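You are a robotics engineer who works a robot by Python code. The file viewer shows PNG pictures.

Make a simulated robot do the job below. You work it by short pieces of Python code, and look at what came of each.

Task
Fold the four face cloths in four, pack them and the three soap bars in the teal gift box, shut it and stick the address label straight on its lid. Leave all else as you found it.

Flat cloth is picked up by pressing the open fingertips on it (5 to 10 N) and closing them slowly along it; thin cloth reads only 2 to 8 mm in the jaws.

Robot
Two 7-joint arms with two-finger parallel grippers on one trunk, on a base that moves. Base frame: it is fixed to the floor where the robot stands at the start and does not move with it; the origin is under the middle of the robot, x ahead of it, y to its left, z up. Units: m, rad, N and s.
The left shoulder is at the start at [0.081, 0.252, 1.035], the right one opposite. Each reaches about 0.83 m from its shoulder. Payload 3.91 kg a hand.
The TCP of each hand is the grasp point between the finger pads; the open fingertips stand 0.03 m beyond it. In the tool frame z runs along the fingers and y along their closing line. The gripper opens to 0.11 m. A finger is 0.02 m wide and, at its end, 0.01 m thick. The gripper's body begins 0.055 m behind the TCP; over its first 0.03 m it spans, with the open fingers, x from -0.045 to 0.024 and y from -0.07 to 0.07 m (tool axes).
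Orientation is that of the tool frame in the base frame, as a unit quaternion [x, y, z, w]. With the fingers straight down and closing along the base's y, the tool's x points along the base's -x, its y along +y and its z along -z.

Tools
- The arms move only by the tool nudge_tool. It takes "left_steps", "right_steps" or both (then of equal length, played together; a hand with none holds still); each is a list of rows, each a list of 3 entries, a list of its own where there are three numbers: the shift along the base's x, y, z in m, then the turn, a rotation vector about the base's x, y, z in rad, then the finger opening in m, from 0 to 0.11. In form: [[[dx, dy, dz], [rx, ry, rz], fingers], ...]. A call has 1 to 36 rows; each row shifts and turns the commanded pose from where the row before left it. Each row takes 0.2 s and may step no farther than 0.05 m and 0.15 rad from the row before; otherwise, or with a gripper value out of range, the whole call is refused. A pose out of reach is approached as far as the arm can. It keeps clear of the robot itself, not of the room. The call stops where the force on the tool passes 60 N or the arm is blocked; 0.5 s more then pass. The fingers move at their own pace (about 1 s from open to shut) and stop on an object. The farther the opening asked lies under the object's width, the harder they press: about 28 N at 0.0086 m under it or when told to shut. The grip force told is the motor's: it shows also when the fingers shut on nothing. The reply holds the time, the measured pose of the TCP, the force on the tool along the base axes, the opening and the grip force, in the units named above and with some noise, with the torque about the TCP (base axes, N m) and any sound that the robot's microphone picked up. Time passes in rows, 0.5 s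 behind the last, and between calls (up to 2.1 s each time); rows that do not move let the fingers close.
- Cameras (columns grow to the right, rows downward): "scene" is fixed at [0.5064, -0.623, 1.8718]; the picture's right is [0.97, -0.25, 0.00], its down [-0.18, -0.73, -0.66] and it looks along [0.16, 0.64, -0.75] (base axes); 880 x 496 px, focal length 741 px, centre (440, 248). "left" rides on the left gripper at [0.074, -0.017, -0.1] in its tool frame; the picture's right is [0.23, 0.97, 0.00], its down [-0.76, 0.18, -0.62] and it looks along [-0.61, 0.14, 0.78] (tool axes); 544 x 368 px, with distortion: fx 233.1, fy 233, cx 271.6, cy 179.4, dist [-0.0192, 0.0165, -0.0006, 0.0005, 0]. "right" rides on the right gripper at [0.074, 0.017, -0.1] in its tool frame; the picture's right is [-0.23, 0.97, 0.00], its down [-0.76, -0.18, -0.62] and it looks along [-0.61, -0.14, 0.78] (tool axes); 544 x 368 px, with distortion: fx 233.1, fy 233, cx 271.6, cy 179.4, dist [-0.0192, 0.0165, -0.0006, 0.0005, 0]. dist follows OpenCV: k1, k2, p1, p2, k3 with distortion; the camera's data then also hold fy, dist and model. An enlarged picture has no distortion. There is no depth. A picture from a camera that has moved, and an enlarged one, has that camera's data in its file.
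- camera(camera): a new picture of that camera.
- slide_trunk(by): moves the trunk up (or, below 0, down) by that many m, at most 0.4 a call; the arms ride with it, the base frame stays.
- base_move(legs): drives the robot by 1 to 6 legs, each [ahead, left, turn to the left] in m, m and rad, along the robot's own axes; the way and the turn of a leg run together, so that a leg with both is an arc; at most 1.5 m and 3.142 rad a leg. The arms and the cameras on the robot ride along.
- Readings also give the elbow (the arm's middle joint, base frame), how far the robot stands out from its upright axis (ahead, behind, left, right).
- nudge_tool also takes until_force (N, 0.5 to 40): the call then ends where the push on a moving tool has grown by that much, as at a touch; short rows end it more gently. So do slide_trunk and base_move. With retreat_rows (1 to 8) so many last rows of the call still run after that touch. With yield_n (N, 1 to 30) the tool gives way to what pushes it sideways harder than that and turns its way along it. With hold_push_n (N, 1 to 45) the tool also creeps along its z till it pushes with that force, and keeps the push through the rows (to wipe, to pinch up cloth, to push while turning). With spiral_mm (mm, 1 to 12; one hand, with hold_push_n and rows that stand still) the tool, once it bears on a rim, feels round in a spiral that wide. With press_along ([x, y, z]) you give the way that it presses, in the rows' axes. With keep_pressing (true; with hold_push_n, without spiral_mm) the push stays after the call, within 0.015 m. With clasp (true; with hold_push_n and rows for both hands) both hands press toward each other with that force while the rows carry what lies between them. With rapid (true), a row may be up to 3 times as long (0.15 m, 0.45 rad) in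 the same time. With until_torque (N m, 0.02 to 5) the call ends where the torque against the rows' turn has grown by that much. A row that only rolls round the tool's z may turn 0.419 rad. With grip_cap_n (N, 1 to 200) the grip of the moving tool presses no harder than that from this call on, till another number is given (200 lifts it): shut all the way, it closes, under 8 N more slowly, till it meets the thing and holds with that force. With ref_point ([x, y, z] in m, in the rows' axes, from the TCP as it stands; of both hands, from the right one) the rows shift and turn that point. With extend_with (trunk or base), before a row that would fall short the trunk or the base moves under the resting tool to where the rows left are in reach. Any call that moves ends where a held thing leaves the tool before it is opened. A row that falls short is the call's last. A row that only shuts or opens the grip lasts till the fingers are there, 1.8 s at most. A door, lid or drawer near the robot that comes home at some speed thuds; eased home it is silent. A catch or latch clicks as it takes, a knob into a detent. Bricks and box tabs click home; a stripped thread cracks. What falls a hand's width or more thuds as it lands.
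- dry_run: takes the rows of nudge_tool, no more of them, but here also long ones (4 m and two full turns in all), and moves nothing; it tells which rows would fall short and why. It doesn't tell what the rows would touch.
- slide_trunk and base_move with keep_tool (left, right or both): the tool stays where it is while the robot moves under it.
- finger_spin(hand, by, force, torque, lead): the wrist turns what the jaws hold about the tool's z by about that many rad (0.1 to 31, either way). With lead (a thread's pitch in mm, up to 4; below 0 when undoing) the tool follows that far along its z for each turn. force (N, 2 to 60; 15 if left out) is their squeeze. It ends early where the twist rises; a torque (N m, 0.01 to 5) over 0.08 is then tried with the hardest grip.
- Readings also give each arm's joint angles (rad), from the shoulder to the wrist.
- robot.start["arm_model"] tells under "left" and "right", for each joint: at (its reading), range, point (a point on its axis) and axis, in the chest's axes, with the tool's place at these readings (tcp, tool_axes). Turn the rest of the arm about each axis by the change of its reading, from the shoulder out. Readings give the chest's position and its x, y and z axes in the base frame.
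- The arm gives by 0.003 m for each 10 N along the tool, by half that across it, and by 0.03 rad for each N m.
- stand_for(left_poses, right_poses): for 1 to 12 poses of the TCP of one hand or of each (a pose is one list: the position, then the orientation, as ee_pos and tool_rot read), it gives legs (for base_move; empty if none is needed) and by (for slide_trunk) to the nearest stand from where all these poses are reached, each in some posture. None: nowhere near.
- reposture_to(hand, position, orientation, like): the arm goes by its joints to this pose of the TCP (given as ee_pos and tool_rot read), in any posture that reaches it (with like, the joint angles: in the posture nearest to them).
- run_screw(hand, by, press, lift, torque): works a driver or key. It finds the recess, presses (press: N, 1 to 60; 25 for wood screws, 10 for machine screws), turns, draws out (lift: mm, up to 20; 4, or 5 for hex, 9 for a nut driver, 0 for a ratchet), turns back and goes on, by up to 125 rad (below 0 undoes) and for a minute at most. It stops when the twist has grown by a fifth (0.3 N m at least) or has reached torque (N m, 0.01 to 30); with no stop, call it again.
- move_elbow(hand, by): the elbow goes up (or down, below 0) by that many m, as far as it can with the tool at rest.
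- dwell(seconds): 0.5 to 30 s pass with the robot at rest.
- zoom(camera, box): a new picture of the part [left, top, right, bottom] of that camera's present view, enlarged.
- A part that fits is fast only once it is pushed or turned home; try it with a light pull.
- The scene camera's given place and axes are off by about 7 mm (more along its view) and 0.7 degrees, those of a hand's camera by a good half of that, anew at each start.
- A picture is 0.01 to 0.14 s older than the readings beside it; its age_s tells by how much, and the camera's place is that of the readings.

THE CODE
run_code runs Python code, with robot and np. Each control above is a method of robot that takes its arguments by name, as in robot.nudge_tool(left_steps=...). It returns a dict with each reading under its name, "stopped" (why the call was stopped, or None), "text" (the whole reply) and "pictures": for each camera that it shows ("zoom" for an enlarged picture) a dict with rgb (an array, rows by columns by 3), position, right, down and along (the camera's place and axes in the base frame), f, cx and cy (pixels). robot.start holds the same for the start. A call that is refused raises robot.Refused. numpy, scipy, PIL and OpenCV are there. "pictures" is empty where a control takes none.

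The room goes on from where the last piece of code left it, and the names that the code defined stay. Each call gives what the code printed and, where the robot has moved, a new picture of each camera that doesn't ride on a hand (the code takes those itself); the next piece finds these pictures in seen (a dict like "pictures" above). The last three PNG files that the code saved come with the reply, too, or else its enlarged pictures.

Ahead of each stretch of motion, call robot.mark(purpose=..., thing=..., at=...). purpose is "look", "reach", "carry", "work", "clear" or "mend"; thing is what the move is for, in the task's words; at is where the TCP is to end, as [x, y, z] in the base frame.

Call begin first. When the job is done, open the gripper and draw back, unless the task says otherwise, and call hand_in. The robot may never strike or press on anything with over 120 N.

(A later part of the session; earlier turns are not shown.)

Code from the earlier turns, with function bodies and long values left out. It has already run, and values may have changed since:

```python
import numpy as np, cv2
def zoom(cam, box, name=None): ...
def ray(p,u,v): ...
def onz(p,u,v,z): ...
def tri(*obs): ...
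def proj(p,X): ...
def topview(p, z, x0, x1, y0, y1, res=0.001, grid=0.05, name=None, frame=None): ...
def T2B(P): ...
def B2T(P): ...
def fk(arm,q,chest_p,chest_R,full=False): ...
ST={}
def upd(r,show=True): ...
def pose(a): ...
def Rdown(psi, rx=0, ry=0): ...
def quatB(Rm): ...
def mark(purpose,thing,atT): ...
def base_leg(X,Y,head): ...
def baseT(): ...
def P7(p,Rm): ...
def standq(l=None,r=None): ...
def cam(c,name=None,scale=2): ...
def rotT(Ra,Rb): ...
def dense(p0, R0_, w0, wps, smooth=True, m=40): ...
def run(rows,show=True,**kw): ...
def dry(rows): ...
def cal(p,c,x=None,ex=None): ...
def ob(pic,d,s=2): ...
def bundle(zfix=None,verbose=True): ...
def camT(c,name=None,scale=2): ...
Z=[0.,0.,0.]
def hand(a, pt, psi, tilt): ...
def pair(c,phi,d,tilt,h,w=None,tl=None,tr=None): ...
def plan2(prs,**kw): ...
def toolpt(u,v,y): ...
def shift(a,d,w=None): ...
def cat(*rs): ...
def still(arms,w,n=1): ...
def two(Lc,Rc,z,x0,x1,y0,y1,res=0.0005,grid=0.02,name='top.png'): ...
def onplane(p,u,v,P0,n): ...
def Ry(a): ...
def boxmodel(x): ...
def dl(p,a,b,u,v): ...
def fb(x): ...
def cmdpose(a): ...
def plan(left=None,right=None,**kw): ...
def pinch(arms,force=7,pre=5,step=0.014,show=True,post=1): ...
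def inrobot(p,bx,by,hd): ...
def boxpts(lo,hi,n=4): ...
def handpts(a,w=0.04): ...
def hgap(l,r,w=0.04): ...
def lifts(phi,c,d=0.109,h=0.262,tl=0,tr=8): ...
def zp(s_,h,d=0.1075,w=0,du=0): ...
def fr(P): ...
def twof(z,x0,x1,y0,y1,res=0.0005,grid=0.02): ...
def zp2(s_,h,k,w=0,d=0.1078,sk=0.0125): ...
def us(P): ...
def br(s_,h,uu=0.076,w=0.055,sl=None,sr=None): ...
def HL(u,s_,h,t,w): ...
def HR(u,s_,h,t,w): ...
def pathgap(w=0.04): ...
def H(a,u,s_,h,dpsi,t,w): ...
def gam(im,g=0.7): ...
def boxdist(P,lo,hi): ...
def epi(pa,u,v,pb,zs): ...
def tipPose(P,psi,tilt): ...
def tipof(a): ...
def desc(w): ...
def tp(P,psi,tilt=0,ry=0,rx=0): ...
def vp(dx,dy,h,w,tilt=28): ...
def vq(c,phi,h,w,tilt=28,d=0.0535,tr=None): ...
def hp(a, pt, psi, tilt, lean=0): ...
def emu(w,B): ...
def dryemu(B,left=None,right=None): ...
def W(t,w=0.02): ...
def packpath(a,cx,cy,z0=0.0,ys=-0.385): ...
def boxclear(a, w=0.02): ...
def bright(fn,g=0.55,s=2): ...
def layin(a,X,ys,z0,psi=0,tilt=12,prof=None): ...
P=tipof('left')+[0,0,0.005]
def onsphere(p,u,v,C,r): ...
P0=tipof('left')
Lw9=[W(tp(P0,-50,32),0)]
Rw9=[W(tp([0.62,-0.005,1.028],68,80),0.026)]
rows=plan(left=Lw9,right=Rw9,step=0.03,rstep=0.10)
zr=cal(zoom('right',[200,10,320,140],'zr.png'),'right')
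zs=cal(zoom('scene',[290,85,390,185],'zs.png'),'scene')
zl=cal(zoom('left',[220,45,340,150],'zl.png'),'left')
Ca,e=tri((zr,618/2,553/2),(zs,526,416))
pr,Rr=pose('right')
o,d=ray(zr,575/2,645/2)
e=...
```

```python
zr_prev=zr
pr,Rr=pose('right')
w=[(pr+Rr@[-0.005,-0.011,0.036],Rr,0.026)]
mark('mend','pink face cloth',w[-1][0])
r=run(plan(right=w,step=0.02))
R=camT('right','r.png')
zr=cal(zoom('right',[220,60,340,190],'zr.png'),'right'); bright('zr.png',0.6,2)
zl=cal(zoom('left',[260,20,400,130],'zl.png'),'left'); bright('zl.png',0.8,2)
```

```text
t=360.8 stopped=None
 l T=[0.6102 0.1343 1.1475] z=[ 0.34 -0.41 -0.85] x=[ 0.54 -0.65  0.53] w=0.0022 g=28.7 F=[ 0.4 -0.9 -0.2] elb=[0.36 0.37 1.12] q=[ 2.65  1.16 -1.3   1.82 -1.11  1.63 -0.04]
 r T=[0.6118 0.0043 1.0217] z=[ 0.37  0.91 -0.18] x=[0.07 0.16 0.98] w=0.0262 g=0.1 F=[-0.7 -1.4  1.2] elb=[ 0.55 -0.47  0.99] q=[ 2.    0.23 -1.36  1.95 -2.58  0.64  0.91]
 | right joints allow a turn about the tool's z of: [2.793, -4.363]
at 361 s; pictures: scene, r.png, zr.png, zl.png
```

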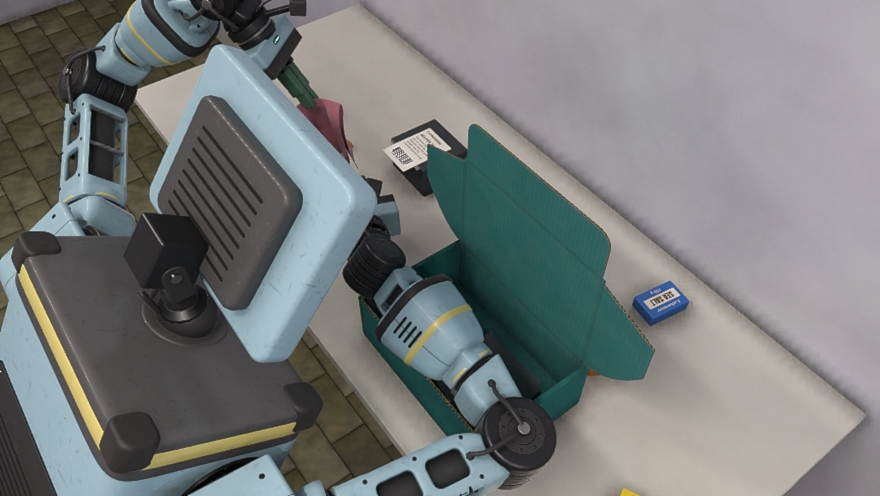

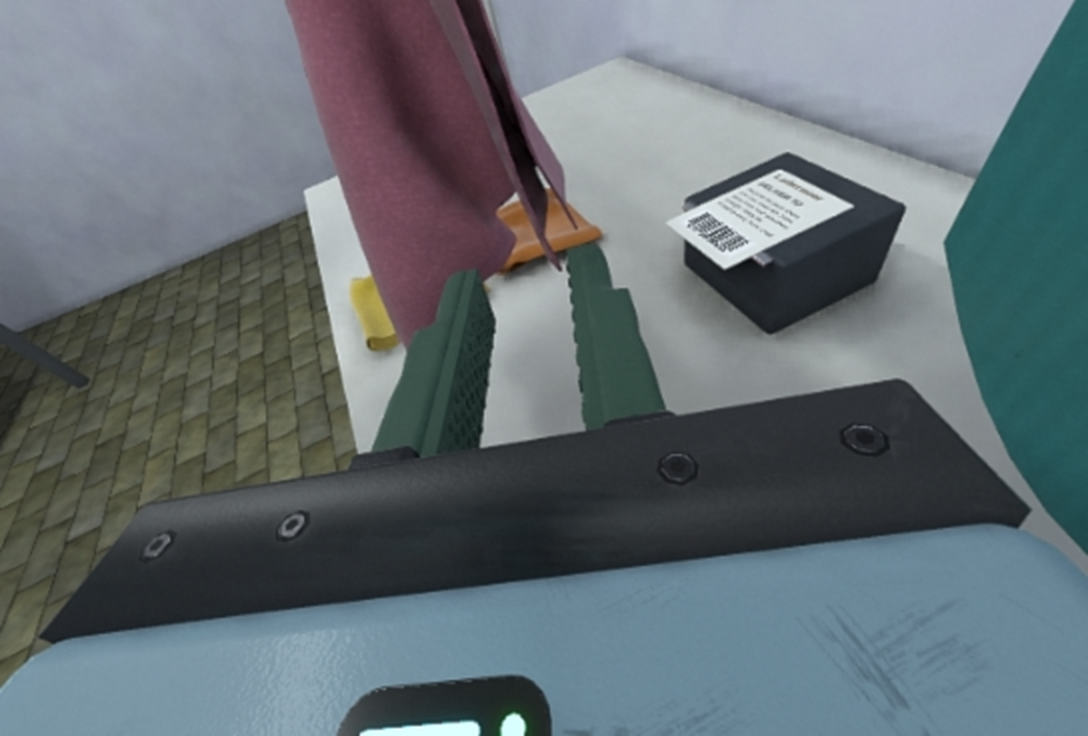

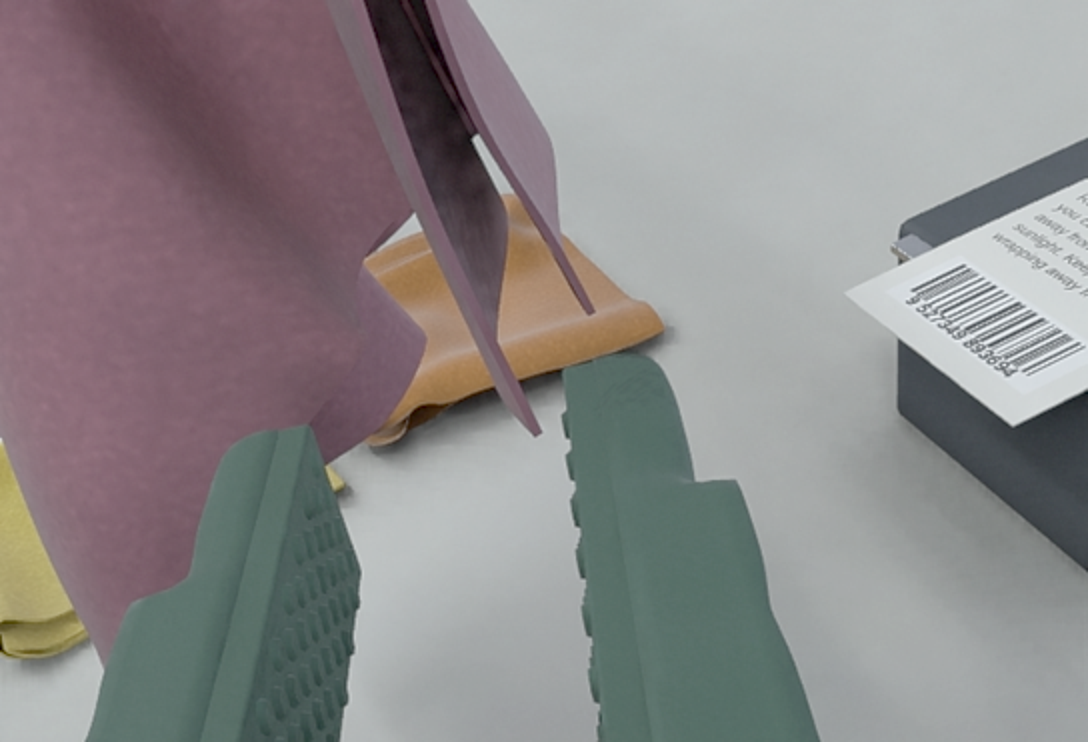

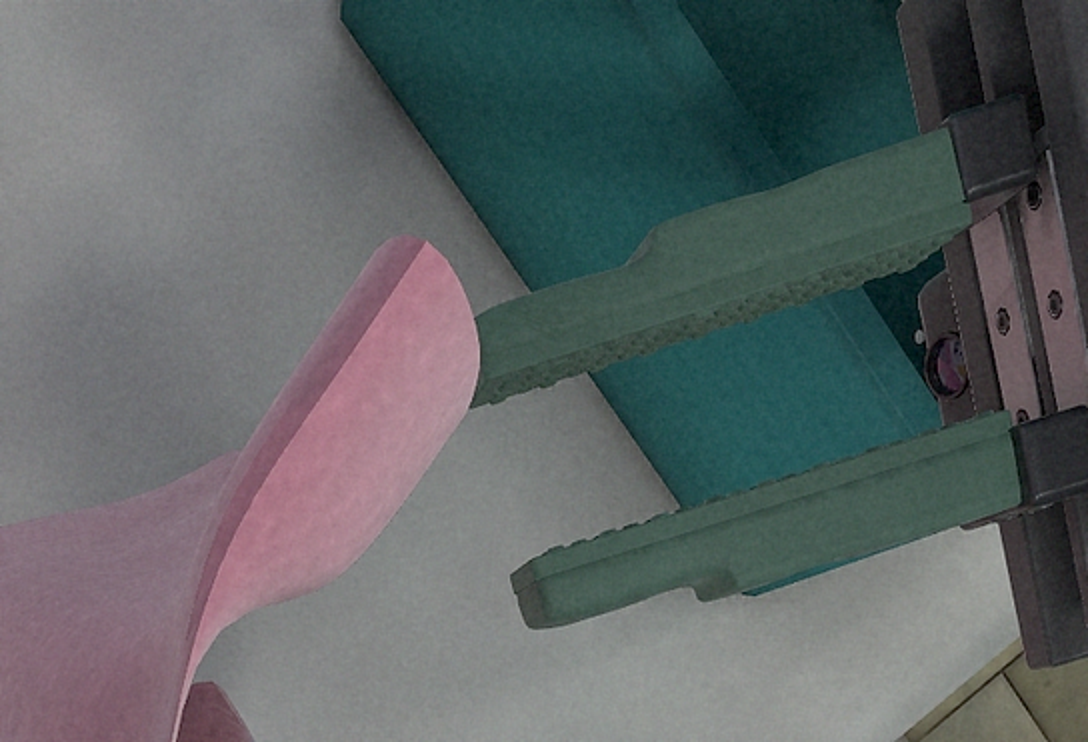

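```python
pr,Rr=pose('right')
for nm,a,b in [('Cb',(575,645),(539,434)),('Ca',(618,553),(591,313))]:
    X,e=tri((zr_prev,a[0]/2,a[1]/2),(zr,b[0]/2,b[1]/2)); print(nm,np.round(X,4),e,'tool',np.round(Rr.T@(X-pr),4),np.linalg.norm(X-P))
# check the camera against the fingers
for q in ([0.01,0.013,0.03],[0.01,-0.013,0.03],[-0.01,-0.013,0.03],[-0.01,0.013,0.03]): print(q,np.round(proj(zr,pr+Rr@q)[0]*2))
```

```text
Cb [0.635  0.0385 1.0116] [0.0001, 0.0001] tool [-0.0029  0.0088  0.0415] 0.1426308828922128
Ca [0.6486 0.0507 1.015 ] [0.0004, 0.0004] tool [0.0034 0.0169 0.0571] 0.13517775405580817
[0.01, 0.013, 0.03] [557. 370.]
[0.01, -0.013, 0.03] [321. 420.]
[-0.01, -0.013, 0.03] [372. 571.]
[-0.01, 0.013, 0.03] [591. 528.]
at 361 s; pictures: none, as the robot has not moved
```

```python
w=[(pr+Rr@[0.003,0.0,0.021],Rr,0.026),(pr+Rr@[0.005,-0.007,0.026],Rr,0.022),(pr+Rr@[0.006,-0.008,0.033],Rr,0.018)]
mark('mend','pink face cloth',w[-1][0])
r=run(cat(plan(right=w,step=0.009),still(['right'],0.0,1)))
R=camT('right','r.png')
zr=cal(zoom('right',[210,60,330,190],'zr.png'),'right'); bright('zr.png',0.6,2)
```

```text
t=363.0 stopped=None
 l T=[0.6102 0.1342 1.1474] z=[ 0.34 -0.41 -0.85] x=[ 0.54 -0.65  0.53] w=0.0022 g=27.7 F=[ 0.3 -1.  -0.3] elb=[0.36 0.37 1.12] q=[ 2.65  1.16 -1.3   1.82 -1.11  1.63 -0.04]
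 r T=[0.6162 0.0379 1.0224] z=[ 0.37  0.91 -0.18] x=[0.07 0.16 0.98] w=0.0019 g=27.7 F=[-0.8 -1.5  1.3] elb=[ 0.55 -0.44  0.99] q=[ 1.99  0.13 -1.35  1.85 -2.58  0.64  0.89]
 | right joints allow a turn about the tool's z of: [2.443, -4.538]
at 363 s; pictures: scene, r.png, zr.png
```

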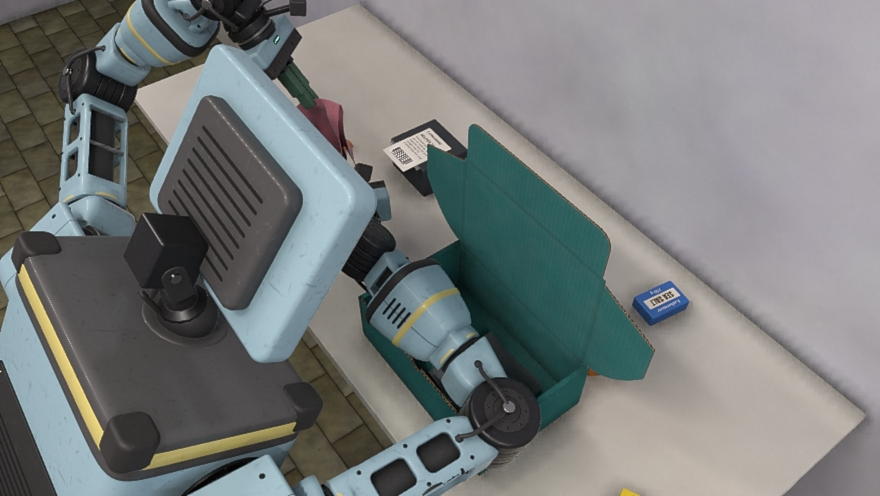

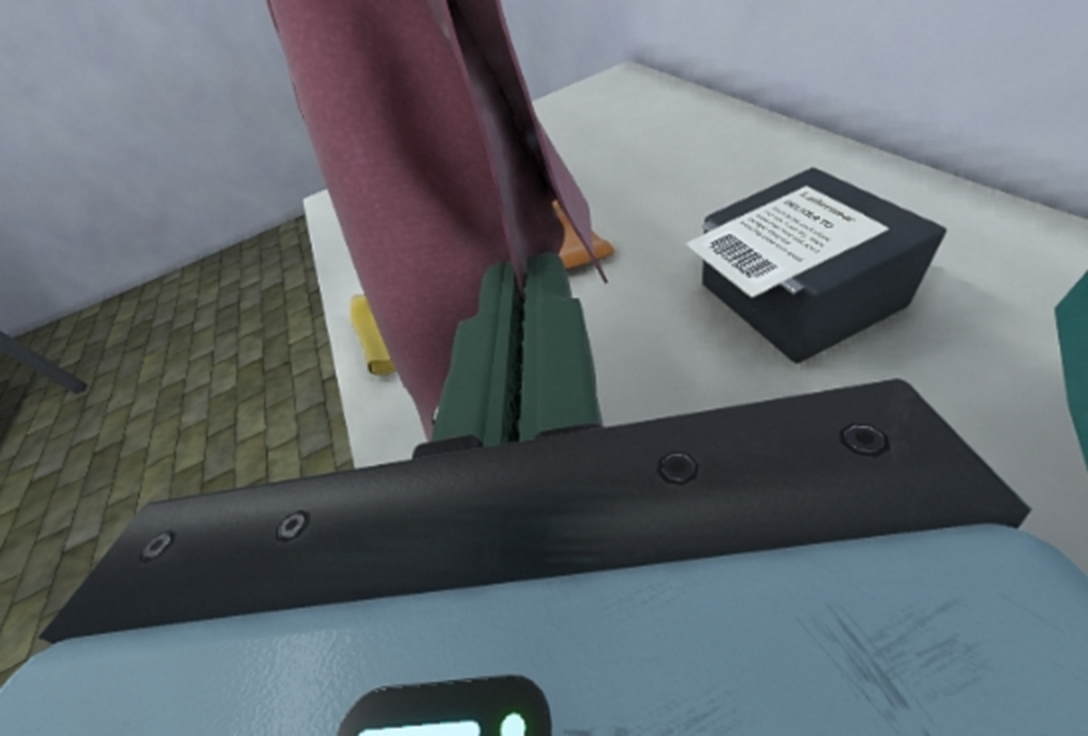

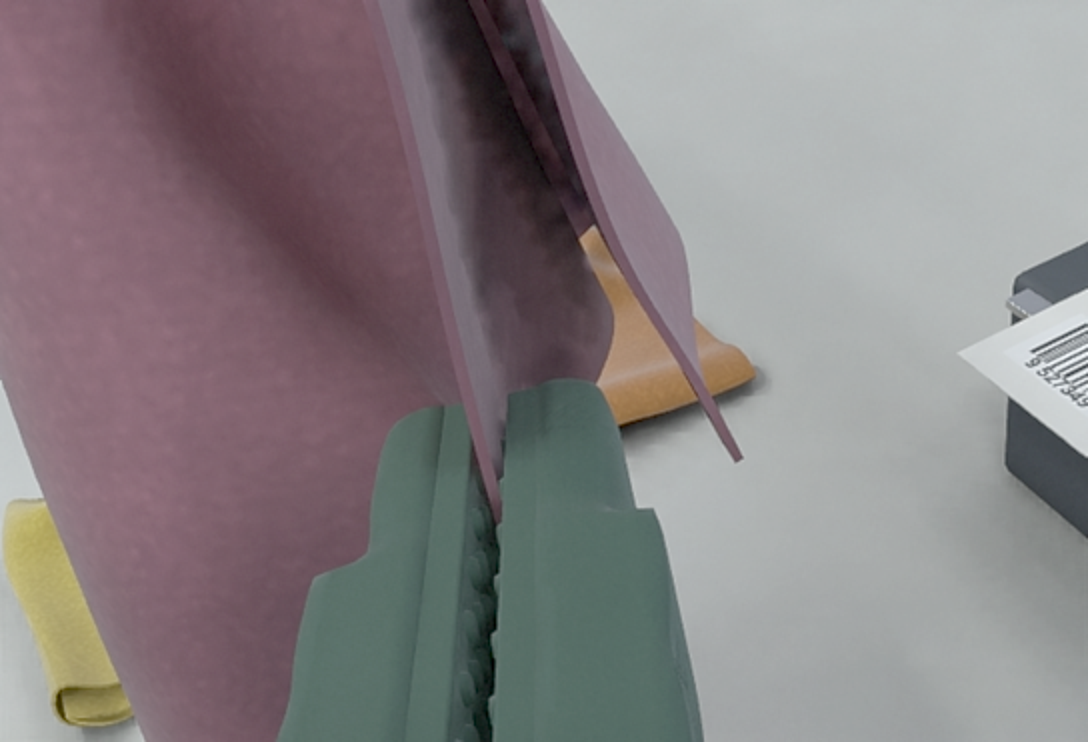

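```python
w=[W(tp([0.63,0.055,1.075],78,52),0)]
rows=plan(right=w,step=0.03,rstep=0.13); print(pathgap(0.01).min()); d=dry(rows)
if 'every row' in d['text']:
    mark('mend','pink face cloth',[0.71,0.70,1.1])
    r=run(rows)
    if B2T(ST['right_elbow'])[2]>1.02:
        r=robot.base_move(legs=[base_leg(0.22,0.53,0)]); upd(r,True); print(baseT())
    L=camT('left','l.png');R=camT('right','r.png')
```

```text
0.059
DRY 5 rows: every row is in reach
t=364.6 stopped=None
 l T=[0.6102 0.1342 1.1475] z=[ 0.34 -0.41 -0.85] x=[ 0.54 -0.65  0.53] w=0.0022 g=27.9 F=[ 0.4 -1.2 -0.3] elb=[0.36 0.37 1.12] q=[ 2.65  1.16 -1.3   1.82 -1.11  1.63 -0.04]
 r T=[0.6258 0.032  1.0927] z=[ 0.17  0.77 -0.61] x=[0.12 0.6  0.79] w=0.0019 g=28.2 F=[-0.9 -0.8  0.6] elb=[ 0.54 -0.41  1.15] q=[ 2.49  0.05 -1.44  1.48 -1.38  0.84  0.15]
 | right joints allow a turn about the tool's z of: [3.316, -3.142]
t=371.1 stopped=None
 l T=[0.6897 0.8371 1.1469] z=[ 0.34 -0.41 -0.85] x=[ 0.54 -0.65  0.53] w=0.0022 g=28.2 F=[ 0.1 -1.  -0.1] elb=[0.44 1.08 1.12] q=[ 2.65  1.16 -1.3   1.82 -1.11  1.63 -0.03]
 r T=[0.7048 0.7351 1.0933] z=[ 0.17  0.77 -0.61] x=[0.13 0.6  0.79] w=0.0019 g=28.2 F=[-1.1 -0.8  0.8] elb=[0.62 0.29 1.15] q=[ 2.48  0.05 -1.44  1.48 -1.38  0.84  0.15]
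(array([0.2252, 0.5309]), np.float64(-0.4327084051775436))
at 372 s; pictures: scene, l.png, r.png
```

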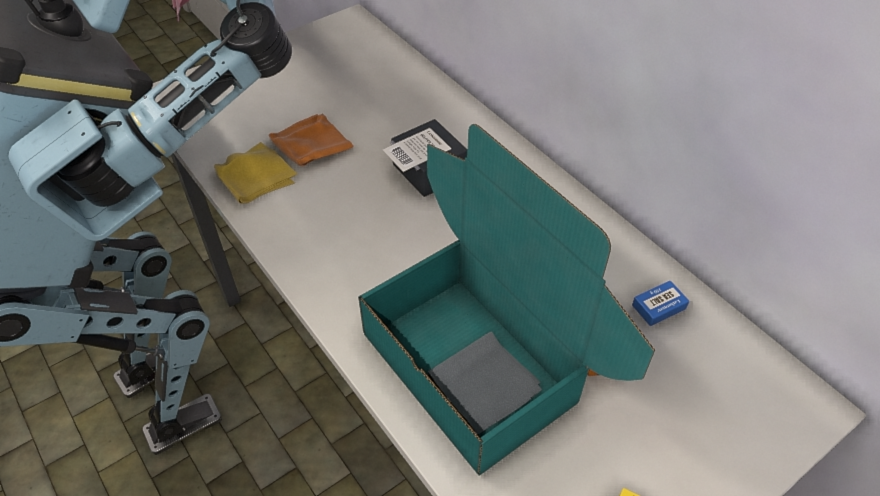

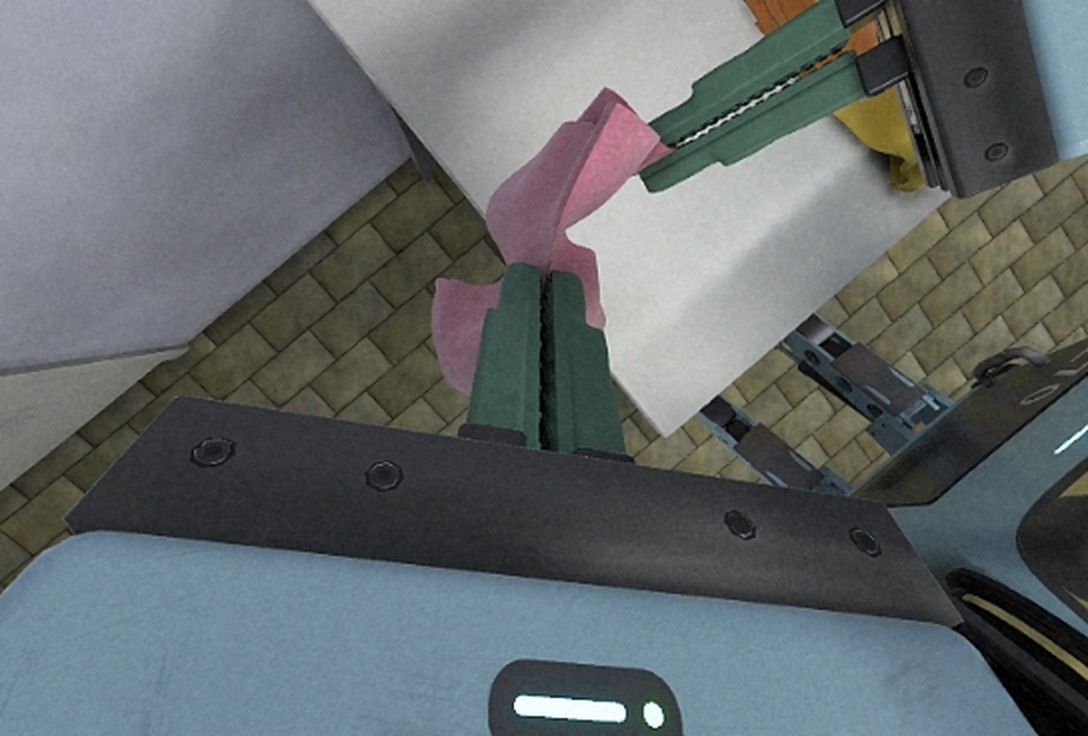

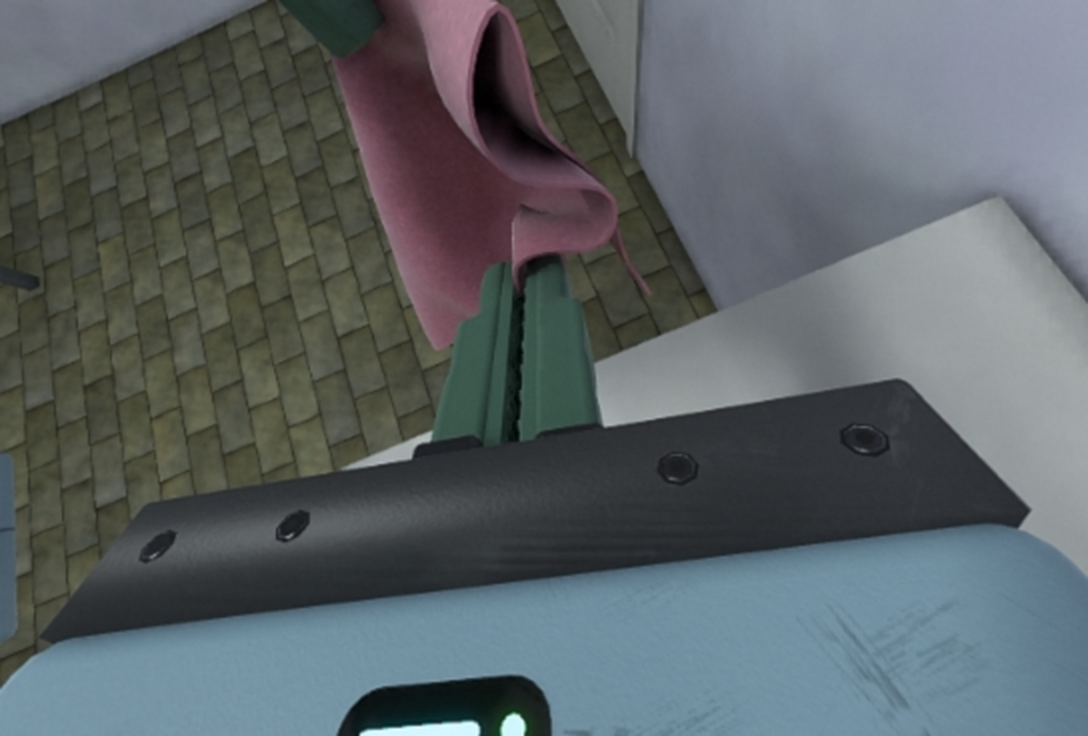

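```python
Pl=tipof('left'); Pr=tipof('right')
Lw=[W(tp(Pl+[-0.008,0.012,0.018],-52,33),0.03),W(tp([0.69,0.86,1.10],-68,45),0.035),W(tp([0.70,0.82,1.0],-84,62),0.035),W(tp([0.705,0.75,0.975],-90,72),0.035)]
Rw=[W(tp(Pr+[0,-0.012,0.006],79,49),0),W(tp([0.712,0.67,1.125],84,35),0),W(tp([0.712,0.59,1.165],88,18),0),W(tp([0.712,0.545,1.18],90,6),0)]
rows=cat({'left_steps':[[Z,Z,0.02]],'right_steps':[[Z,Z,0.0]]},plan(left=Lw,right=Rw,step=0.035,rstep=0.12)); print(pathgap(0.03).min()); d=dry(rows)
if 'every row' in d['text']:
    mark('mend','pink face cloth',Lw[-1][0])
    r=run(rows)
    L=camT('left','l.png');R=camT('right','r.png')
```

```text
0.054
DRY 12 rows: every row is in reach
t=375.7 stopped=None
 l T=[0.7053 0.778  0.9847] z=[ 0.   -0.95 -0.31] x=[ 0.   -0.31  0.95] w=0.0340 g=0.1 F=[ 1.1 -0.  -0.5] elb=[0.43 1.09 1.03] q=[ 2.02  1.28 -1.39  1.84 -0.43  1.07 -1.31]
 r T=[0.7124 0.5413 1.2098] z=[-0.    0.1  -0.99] x=[-0.    0.99  0.1 ] w=0.0019 g=28.2 F=[-0.7 -0.2 -0.1] elb=[0.57 0.3  1.24] q=[ 2.8   0.02 -1.4   0.93 -1.06  1.98 -0.46]
 | left joints allow a turn about the tool's z of: [1.745, -4.538] | right joints allow a turn about the tool's z of: [3.491, -2.443]
at 376 s; pictures: scene, l.png, r.png
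```

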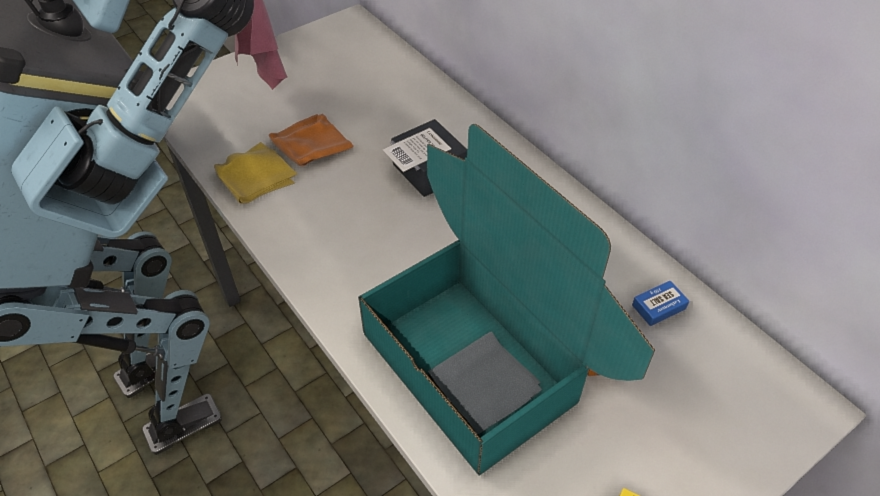

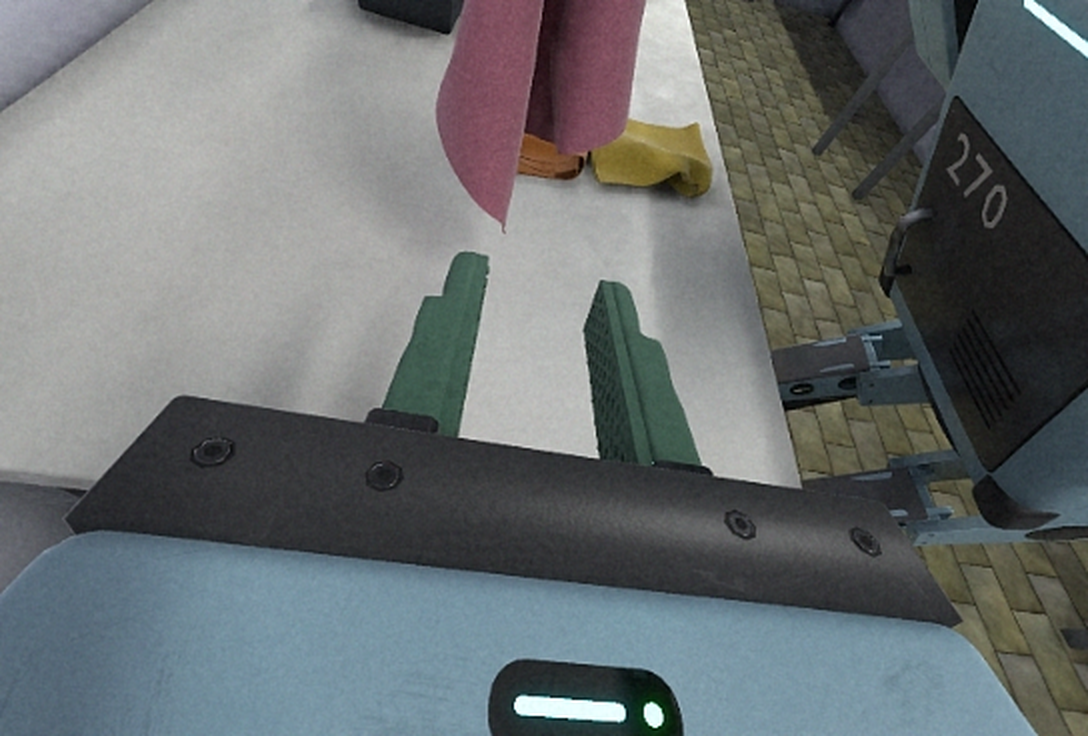

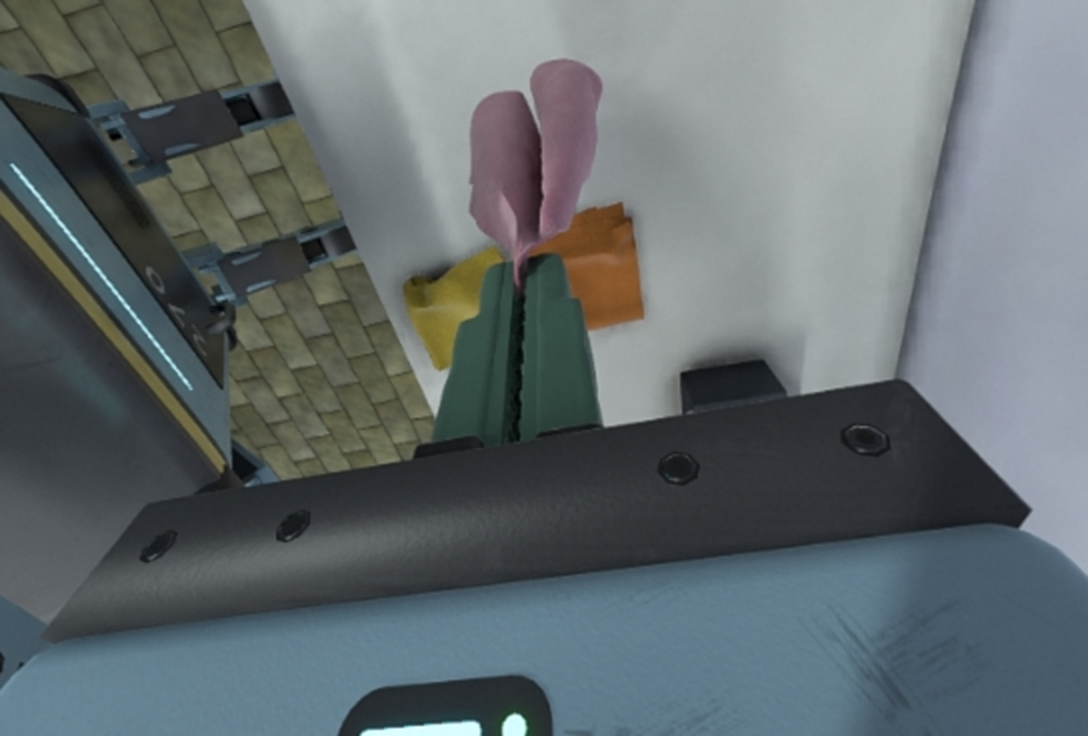

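```python
zl=cal(zoom('left',[195,0,345,125],'zl.png'),'left'); bright('zl.png',0.7,2)
zs=cal(zoom('scene',[200,0,320,100],'zs.png'),'scene'); bright('zs.png',0.7,1)
zr=cal(zoom('right',[215,15,325,150],'zr.png'),'right'); bright('zr.png',0.7,2)
print(tipof('right'))
```

```text
[0.7124 0.5443 1.18  ]
at 379 s; pictures: zl.png, zs.png, zr.png
```

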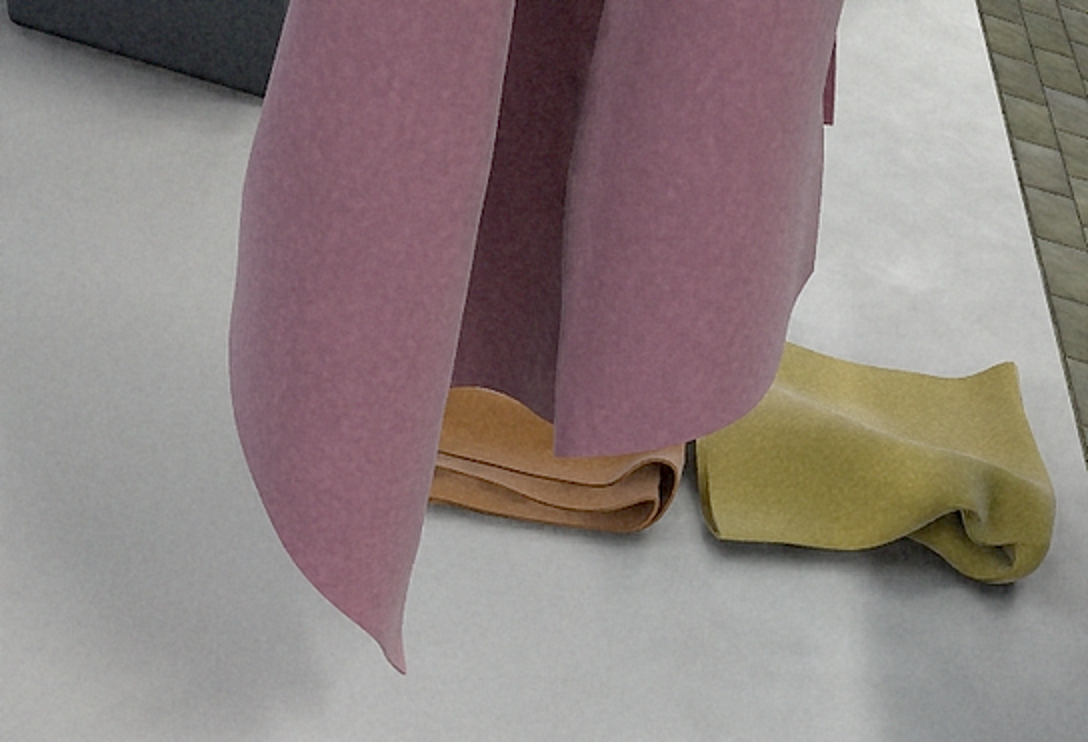

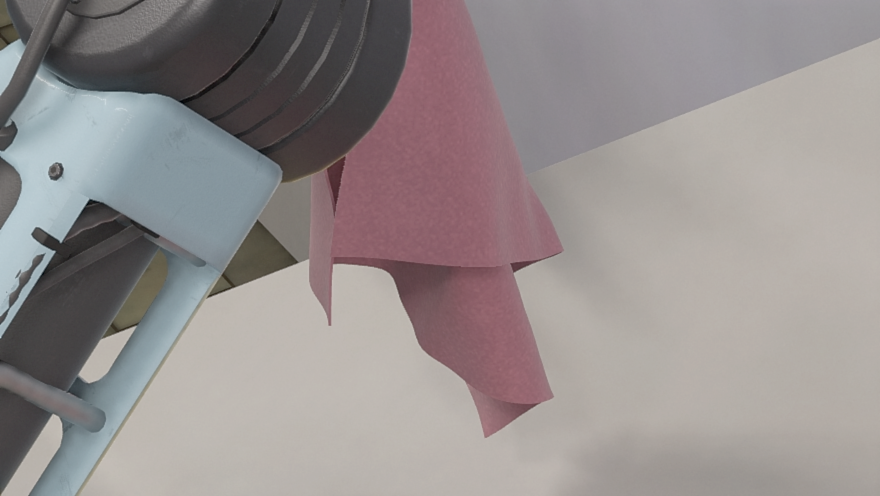

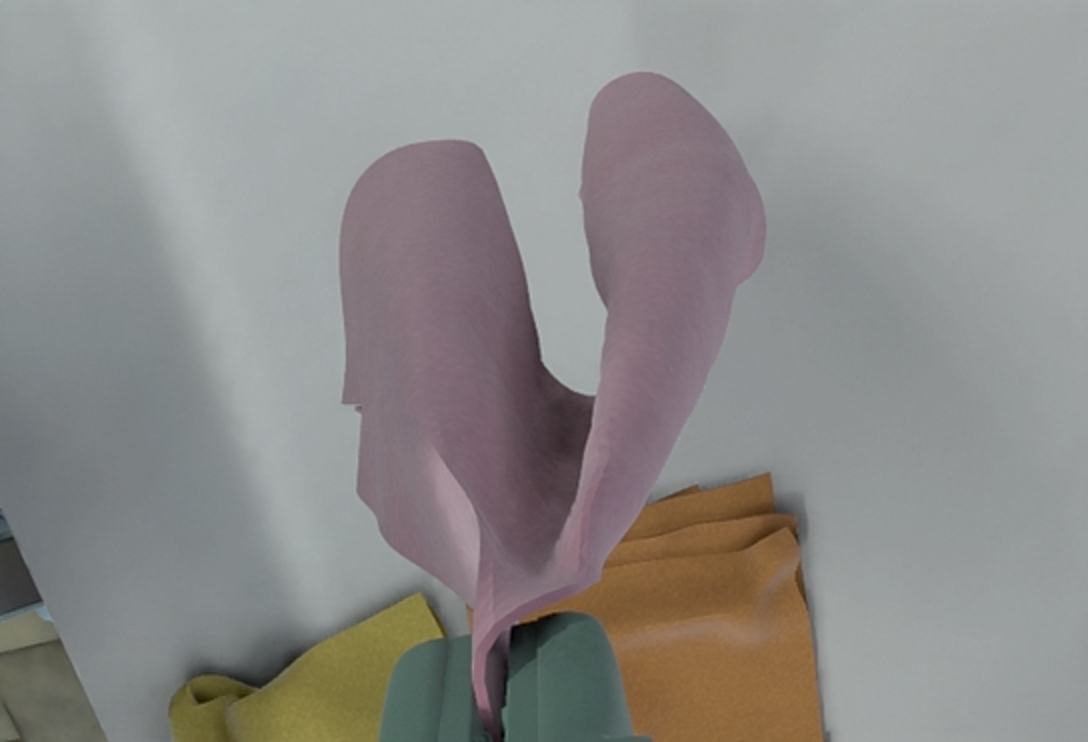

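```python
G=tipof('right')
A,e=tri((zs,330,325),(zl,812/2,272/2),(zr,343/2,404/2)); print('A',np.round(A,4),e,np.linalg.norm(A-G))
A2,e=tri((zl,812/2,272/2),(zr,343/2,404/2)); print('A2',np.round(A2,4),e)
B_,e=tri((zs,333,257),(zl,833/2,125/2)); print('B',np.round(B_,4),e,np.linalg.norm(B_-G),np.round(proj(zr,B_)[0]*2))
D_,e=tri((zs,485,437),(zl,404/2,673/2)); print('D',np.round(D_,4),e,np.linalg.norm(D_-G))
for uv in [(340,250),(360,180),(420,143),(480,148)]:
    print(uv,np.round(onz(zr,uv[0]/2,uv[1]/2,A[2]),4),np.round(onz(zr,uv[0]/2,uv[1]/2,A[2]-0.01),4))
for uv in [(360,490),(385,545),(470,600)]:
    print(uv,np.round(onz(zr,uv[0]/2,uv[1]/2,B_[2]),4))
```

```text
A [0.6536 0.5392 0.9435] [0.0036, 0.0034, 0.004] 0.24372225758555738
A2 [0.6545 0.5438 0.9493] [0.0012, 0.0012]
B [0.6609 0.5345 0.973 ] [0.0008, 0.0008] 0.21352359478088898 [368. 453.]
D [0.7237 0.5648 0.8354] [0.0021, 0.0021] 0.3453140106438772
(340, 250) [0.6632 0.5798 0.9435] [0.6613 0.5792 0.9335]
(360, 180) [0.6731 0.5939 0.9435] [0.6716 0.5937 0.9335]
(420, 143) [0.6904 0.5983 0.9435] [0.6893 0.5982 0.9335]
(480, 148) [0.7049 0.5939 0.9435] [0.7041 0.5937 0.9335]
(360, 490) [0.6561 0.5258 0.973 ]
(385, 545) [0.6583 0.5103 0.973 ]
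(470, 600) [0.6769 0.4903 0.973 ]
at 379 s; pictures: none, as the robot has not moved
```

```python
Rw=[W(tp(G,40,6),0),W(tp(G,-10,6),0)]
Lw=[W(tp([0.69,0.70,0.972],-72,76),0.03),W(tp([0.688,0.648,0.968],-54,80),0.028)]
rows=plan(left=Lw,right=Rw,step=0.03,rstep=0.14); print(pathgap(0.03).min()); d=dry(rows)
if 'every row' in d['text']:
    mark('mend','pink face cloth',Lw[-1][0])
    r=run(rows)
    L=camT('left','l.png');R=camT('right','r.png')
```

```text
0.204
DRY 14 rows: every row is in reach
t=384.7 stopped=None
 l T=[0.6705 0.6714 0.9729] z=[ 0.58 -0.8  -0.17] x=[ 0.1  -0.14  0.99] w=0.0281 g=0.1 F=[ 0.6 -0.7 -0.1] elb=[0.41 1.09 0.95] q=[ 1.3   1.2  -0.76  2.49 -2.25  0.44  0.5 ]
 r T=[0.7095 0.5448 1.209 ] z=[ 0.1  -0.02 -0.99] x=[ 0.98 -0.17  0.1 ] w=0.0019 g=28.0 F=[-0.8 -0.3  0.1] elb=[0.53 0.31 1.27] q=[ 2.96 -0.01 -1.68  0.97 -0.93  1.88  1.21]
 | left joints allow a turn about the tool's z of: [4.189, -3.491] | right joints allow a turn about the tool's z of: [1.745, -4.189]
at 385 s; pictures: scene, l.png, r.png
```

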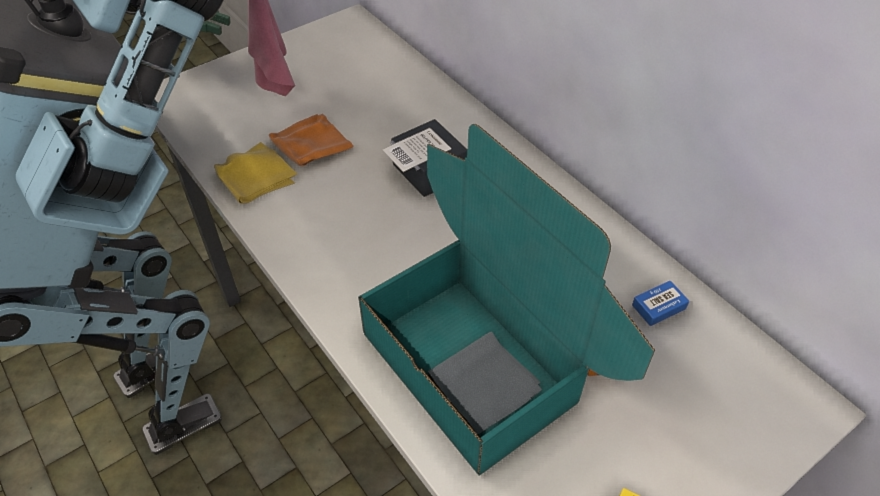

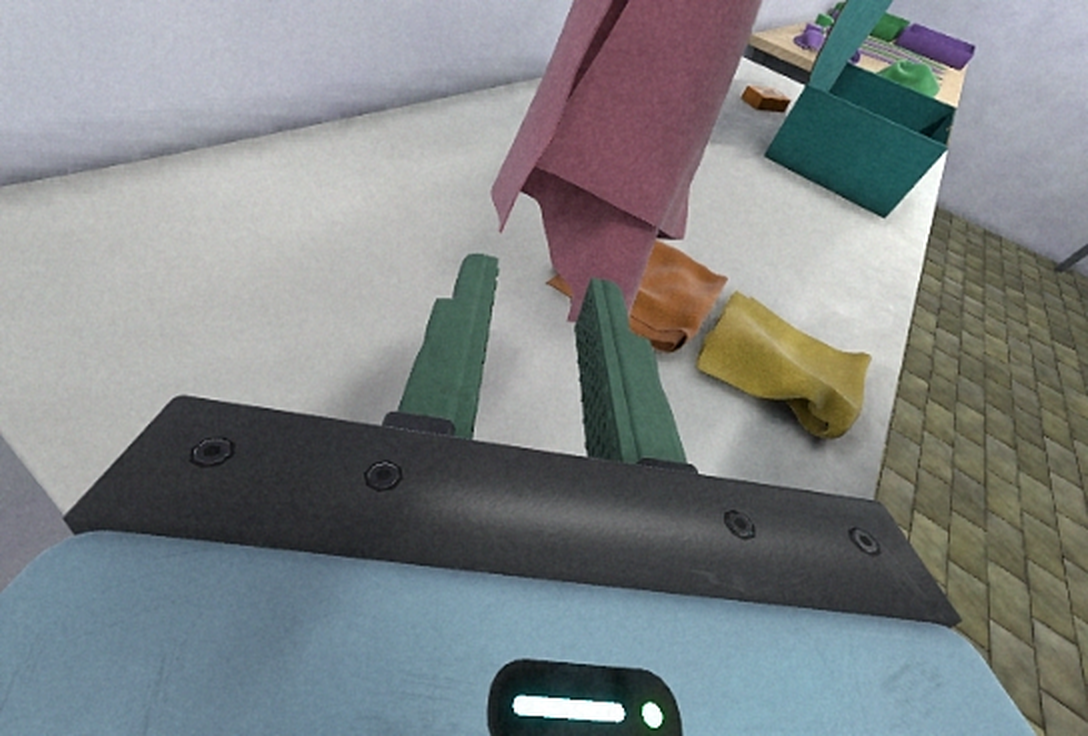

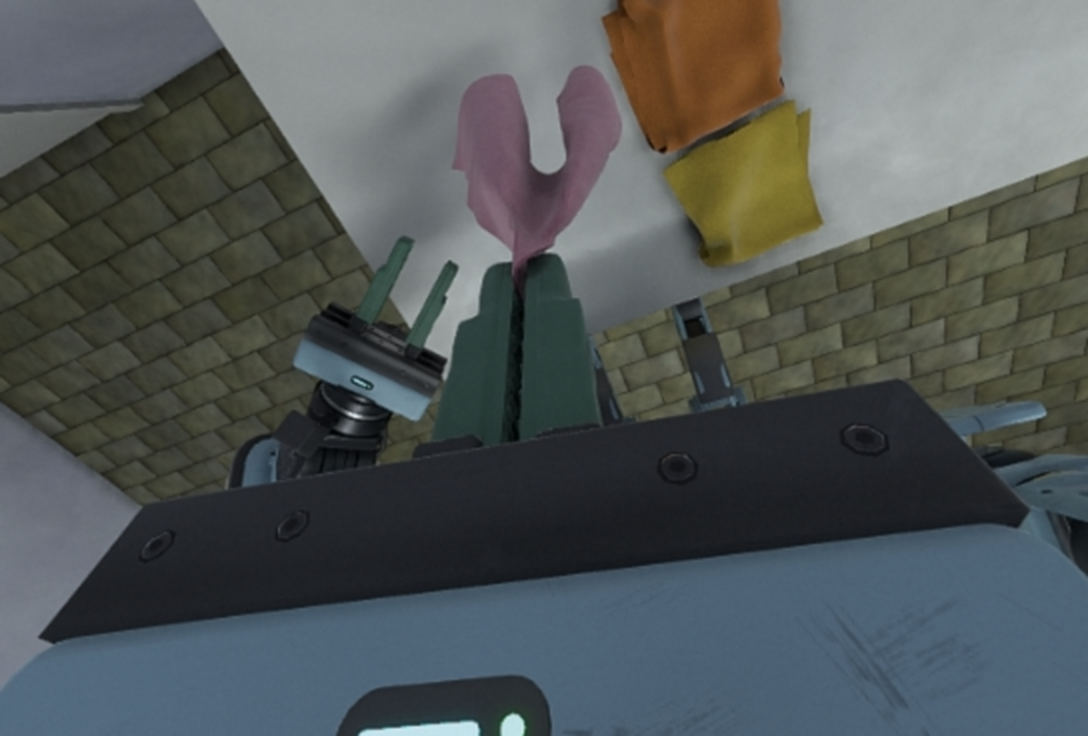

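```python
zo=cal(zoom('left',[350,20,450,100],'zo.png'),'left'); ORS1=zo
zl=cal(zoom('left',[215,40,335,160],'zl.png'),'left'); bright('zl.png',0.7,2)
zr=cal(zoom('right',[170,25,290,145],'zr.png'),'right'); bright('zr.png',0.7,2)
```

```text
at 387 s; pictures: zo.png, zl.png, zr.png
```

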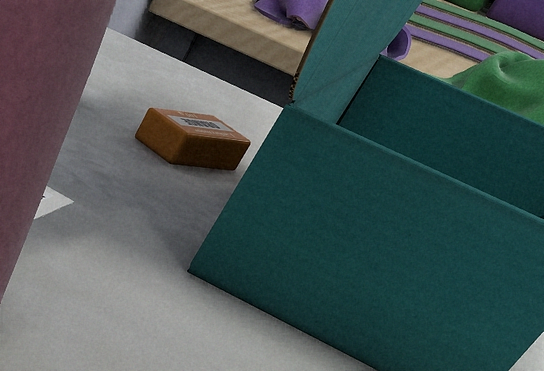

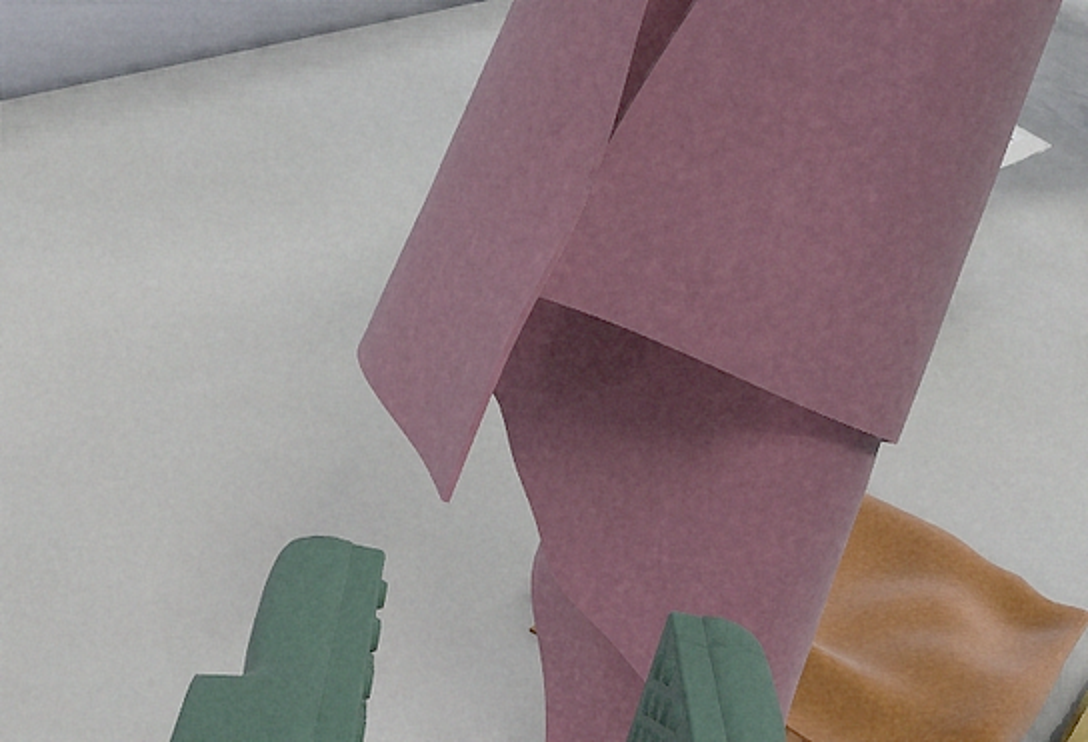

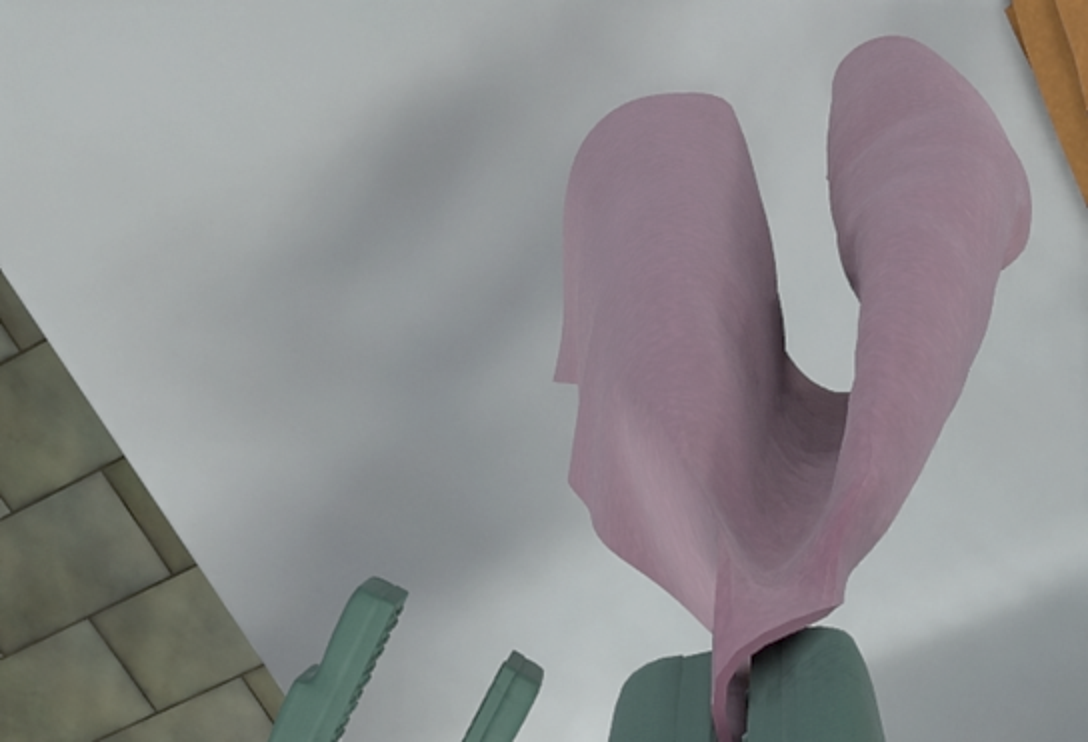

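```python
pl,Rl=pose('left')
A,e=tri((zl,447/2,501/2),(zr,554/2,381/2)); print('A',np.round(A,4),e,'tool',np.round(Rl.T@(A-pl),4),np.linalg.norm(A-G))
for q,uv in (([0.01,-0.019,0.03],(388,590)),([0.01,0.019,0.03],(528,662))):
    X=pl+Rl@q; Y=onz(zr,uv[0]/2,uv[1]/2,X[2]); print(np.round(X,4),np.round(Y-X,4))
for uv in [(565,220),(590,130)]:
    X=onz(zr,uv[0]/2,uv[1]/2,A[2]-0.003); print(np.round(Rl.T@(X-pl),4))
o,d=ray(zl,540/2,297/2)
for s in (0.17,0.18,0.19,0.2): print(np.round(Rl.T@(o+s*d-pl),4),np.round(proj(zr,o+s*d)[0]*2))
for uv in [(136,139),(170,163),(236,170)]: print('orange soap',np.round(onz(ORS1,*uv,0.80),3))
```

```text
A [0.7259 0.6046 0.9471] [0.0008, 0.0008] tool [-0.0105 -0.006   0.0897] 0.2408879729261271
[0.7042 0.6571 0.9775] [-0.001   0.0007  0.    ]
[0.6733 0.6349 0.9777] [0.0005 0.0004 0.    ]
[-0.0078 -0.0202  0.1225]
[-0.0044 -0.0233  0.1415]
[ 0.027  -0.0013  0.0632] [507. 509.]
[ 0.0242 -0.0005  0.0728] [531. 472.]
[0.0215 0.0003 0.0824] [554. 434.]
[0.0187 0.0011 0.0919] [578. 397.]
orange soap [ 0.9   -0.398  0.8  ]
orange soap [ 0.857 -0.375  0.8  ]
orange soap [ 0.814 -0.45   0.8  ]
at 387 s; pictures: none, as the robot has not moved
```

```python
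u=np.array([np.cos(np.radians(-54)),np.sin(np.radians(-54)),0]); yv=Rl[:,1]
tipA=A+0.020*u-0.004*yv+[0,0,0.0065]
w=[W(tp(tipA-0.04*u+[0,0,0.002],-54,86),0.026),W(tp(tipA,-52,87),0.022)]
rows=cat(plan(left=w,step=0.018),still(['left'],0.0,1)); d=dry(rows)
if 'every row' in d['text']:
    mark('mend','pink face cloth',w[-1][0])
    r=run(rows)
    L=camT('left','l.png');R=camT('right','r.png')
```

```text
DRY 7 rows: every row is in reach
t=389.5 stopped=None
 l T=[0.7221 0.6147 0.9546] z=[ 0.62 -0.79 -0.05] x=[ 0.03 -0.04  1.  ] w=0.0019 g=28.4 F=[ 1.1 -0.8  0.1] elb=[0.46 1.02 0.86] q=[ 1.24  0.85 -0.78  2.33 -2.55  0.5   0.52]
 r T=[0.7098 0.5451 1.2093] z=[ 0.1  -0.02 -0.99] x=[ 0.98 -0.18  0.1 ] w=0.0019 g=28.1 F=[-0.6 -0.3 -0.1] elb=[0.53 0.31 1.27] q=[ 2.96 -0.01 -1.68  0.97 -0.93  1.88  1.21]
 | left joints allow a turn about the tool's z of: [3.84, -3.491]
at 390 s; pictures: scene, l.png, r.png
```

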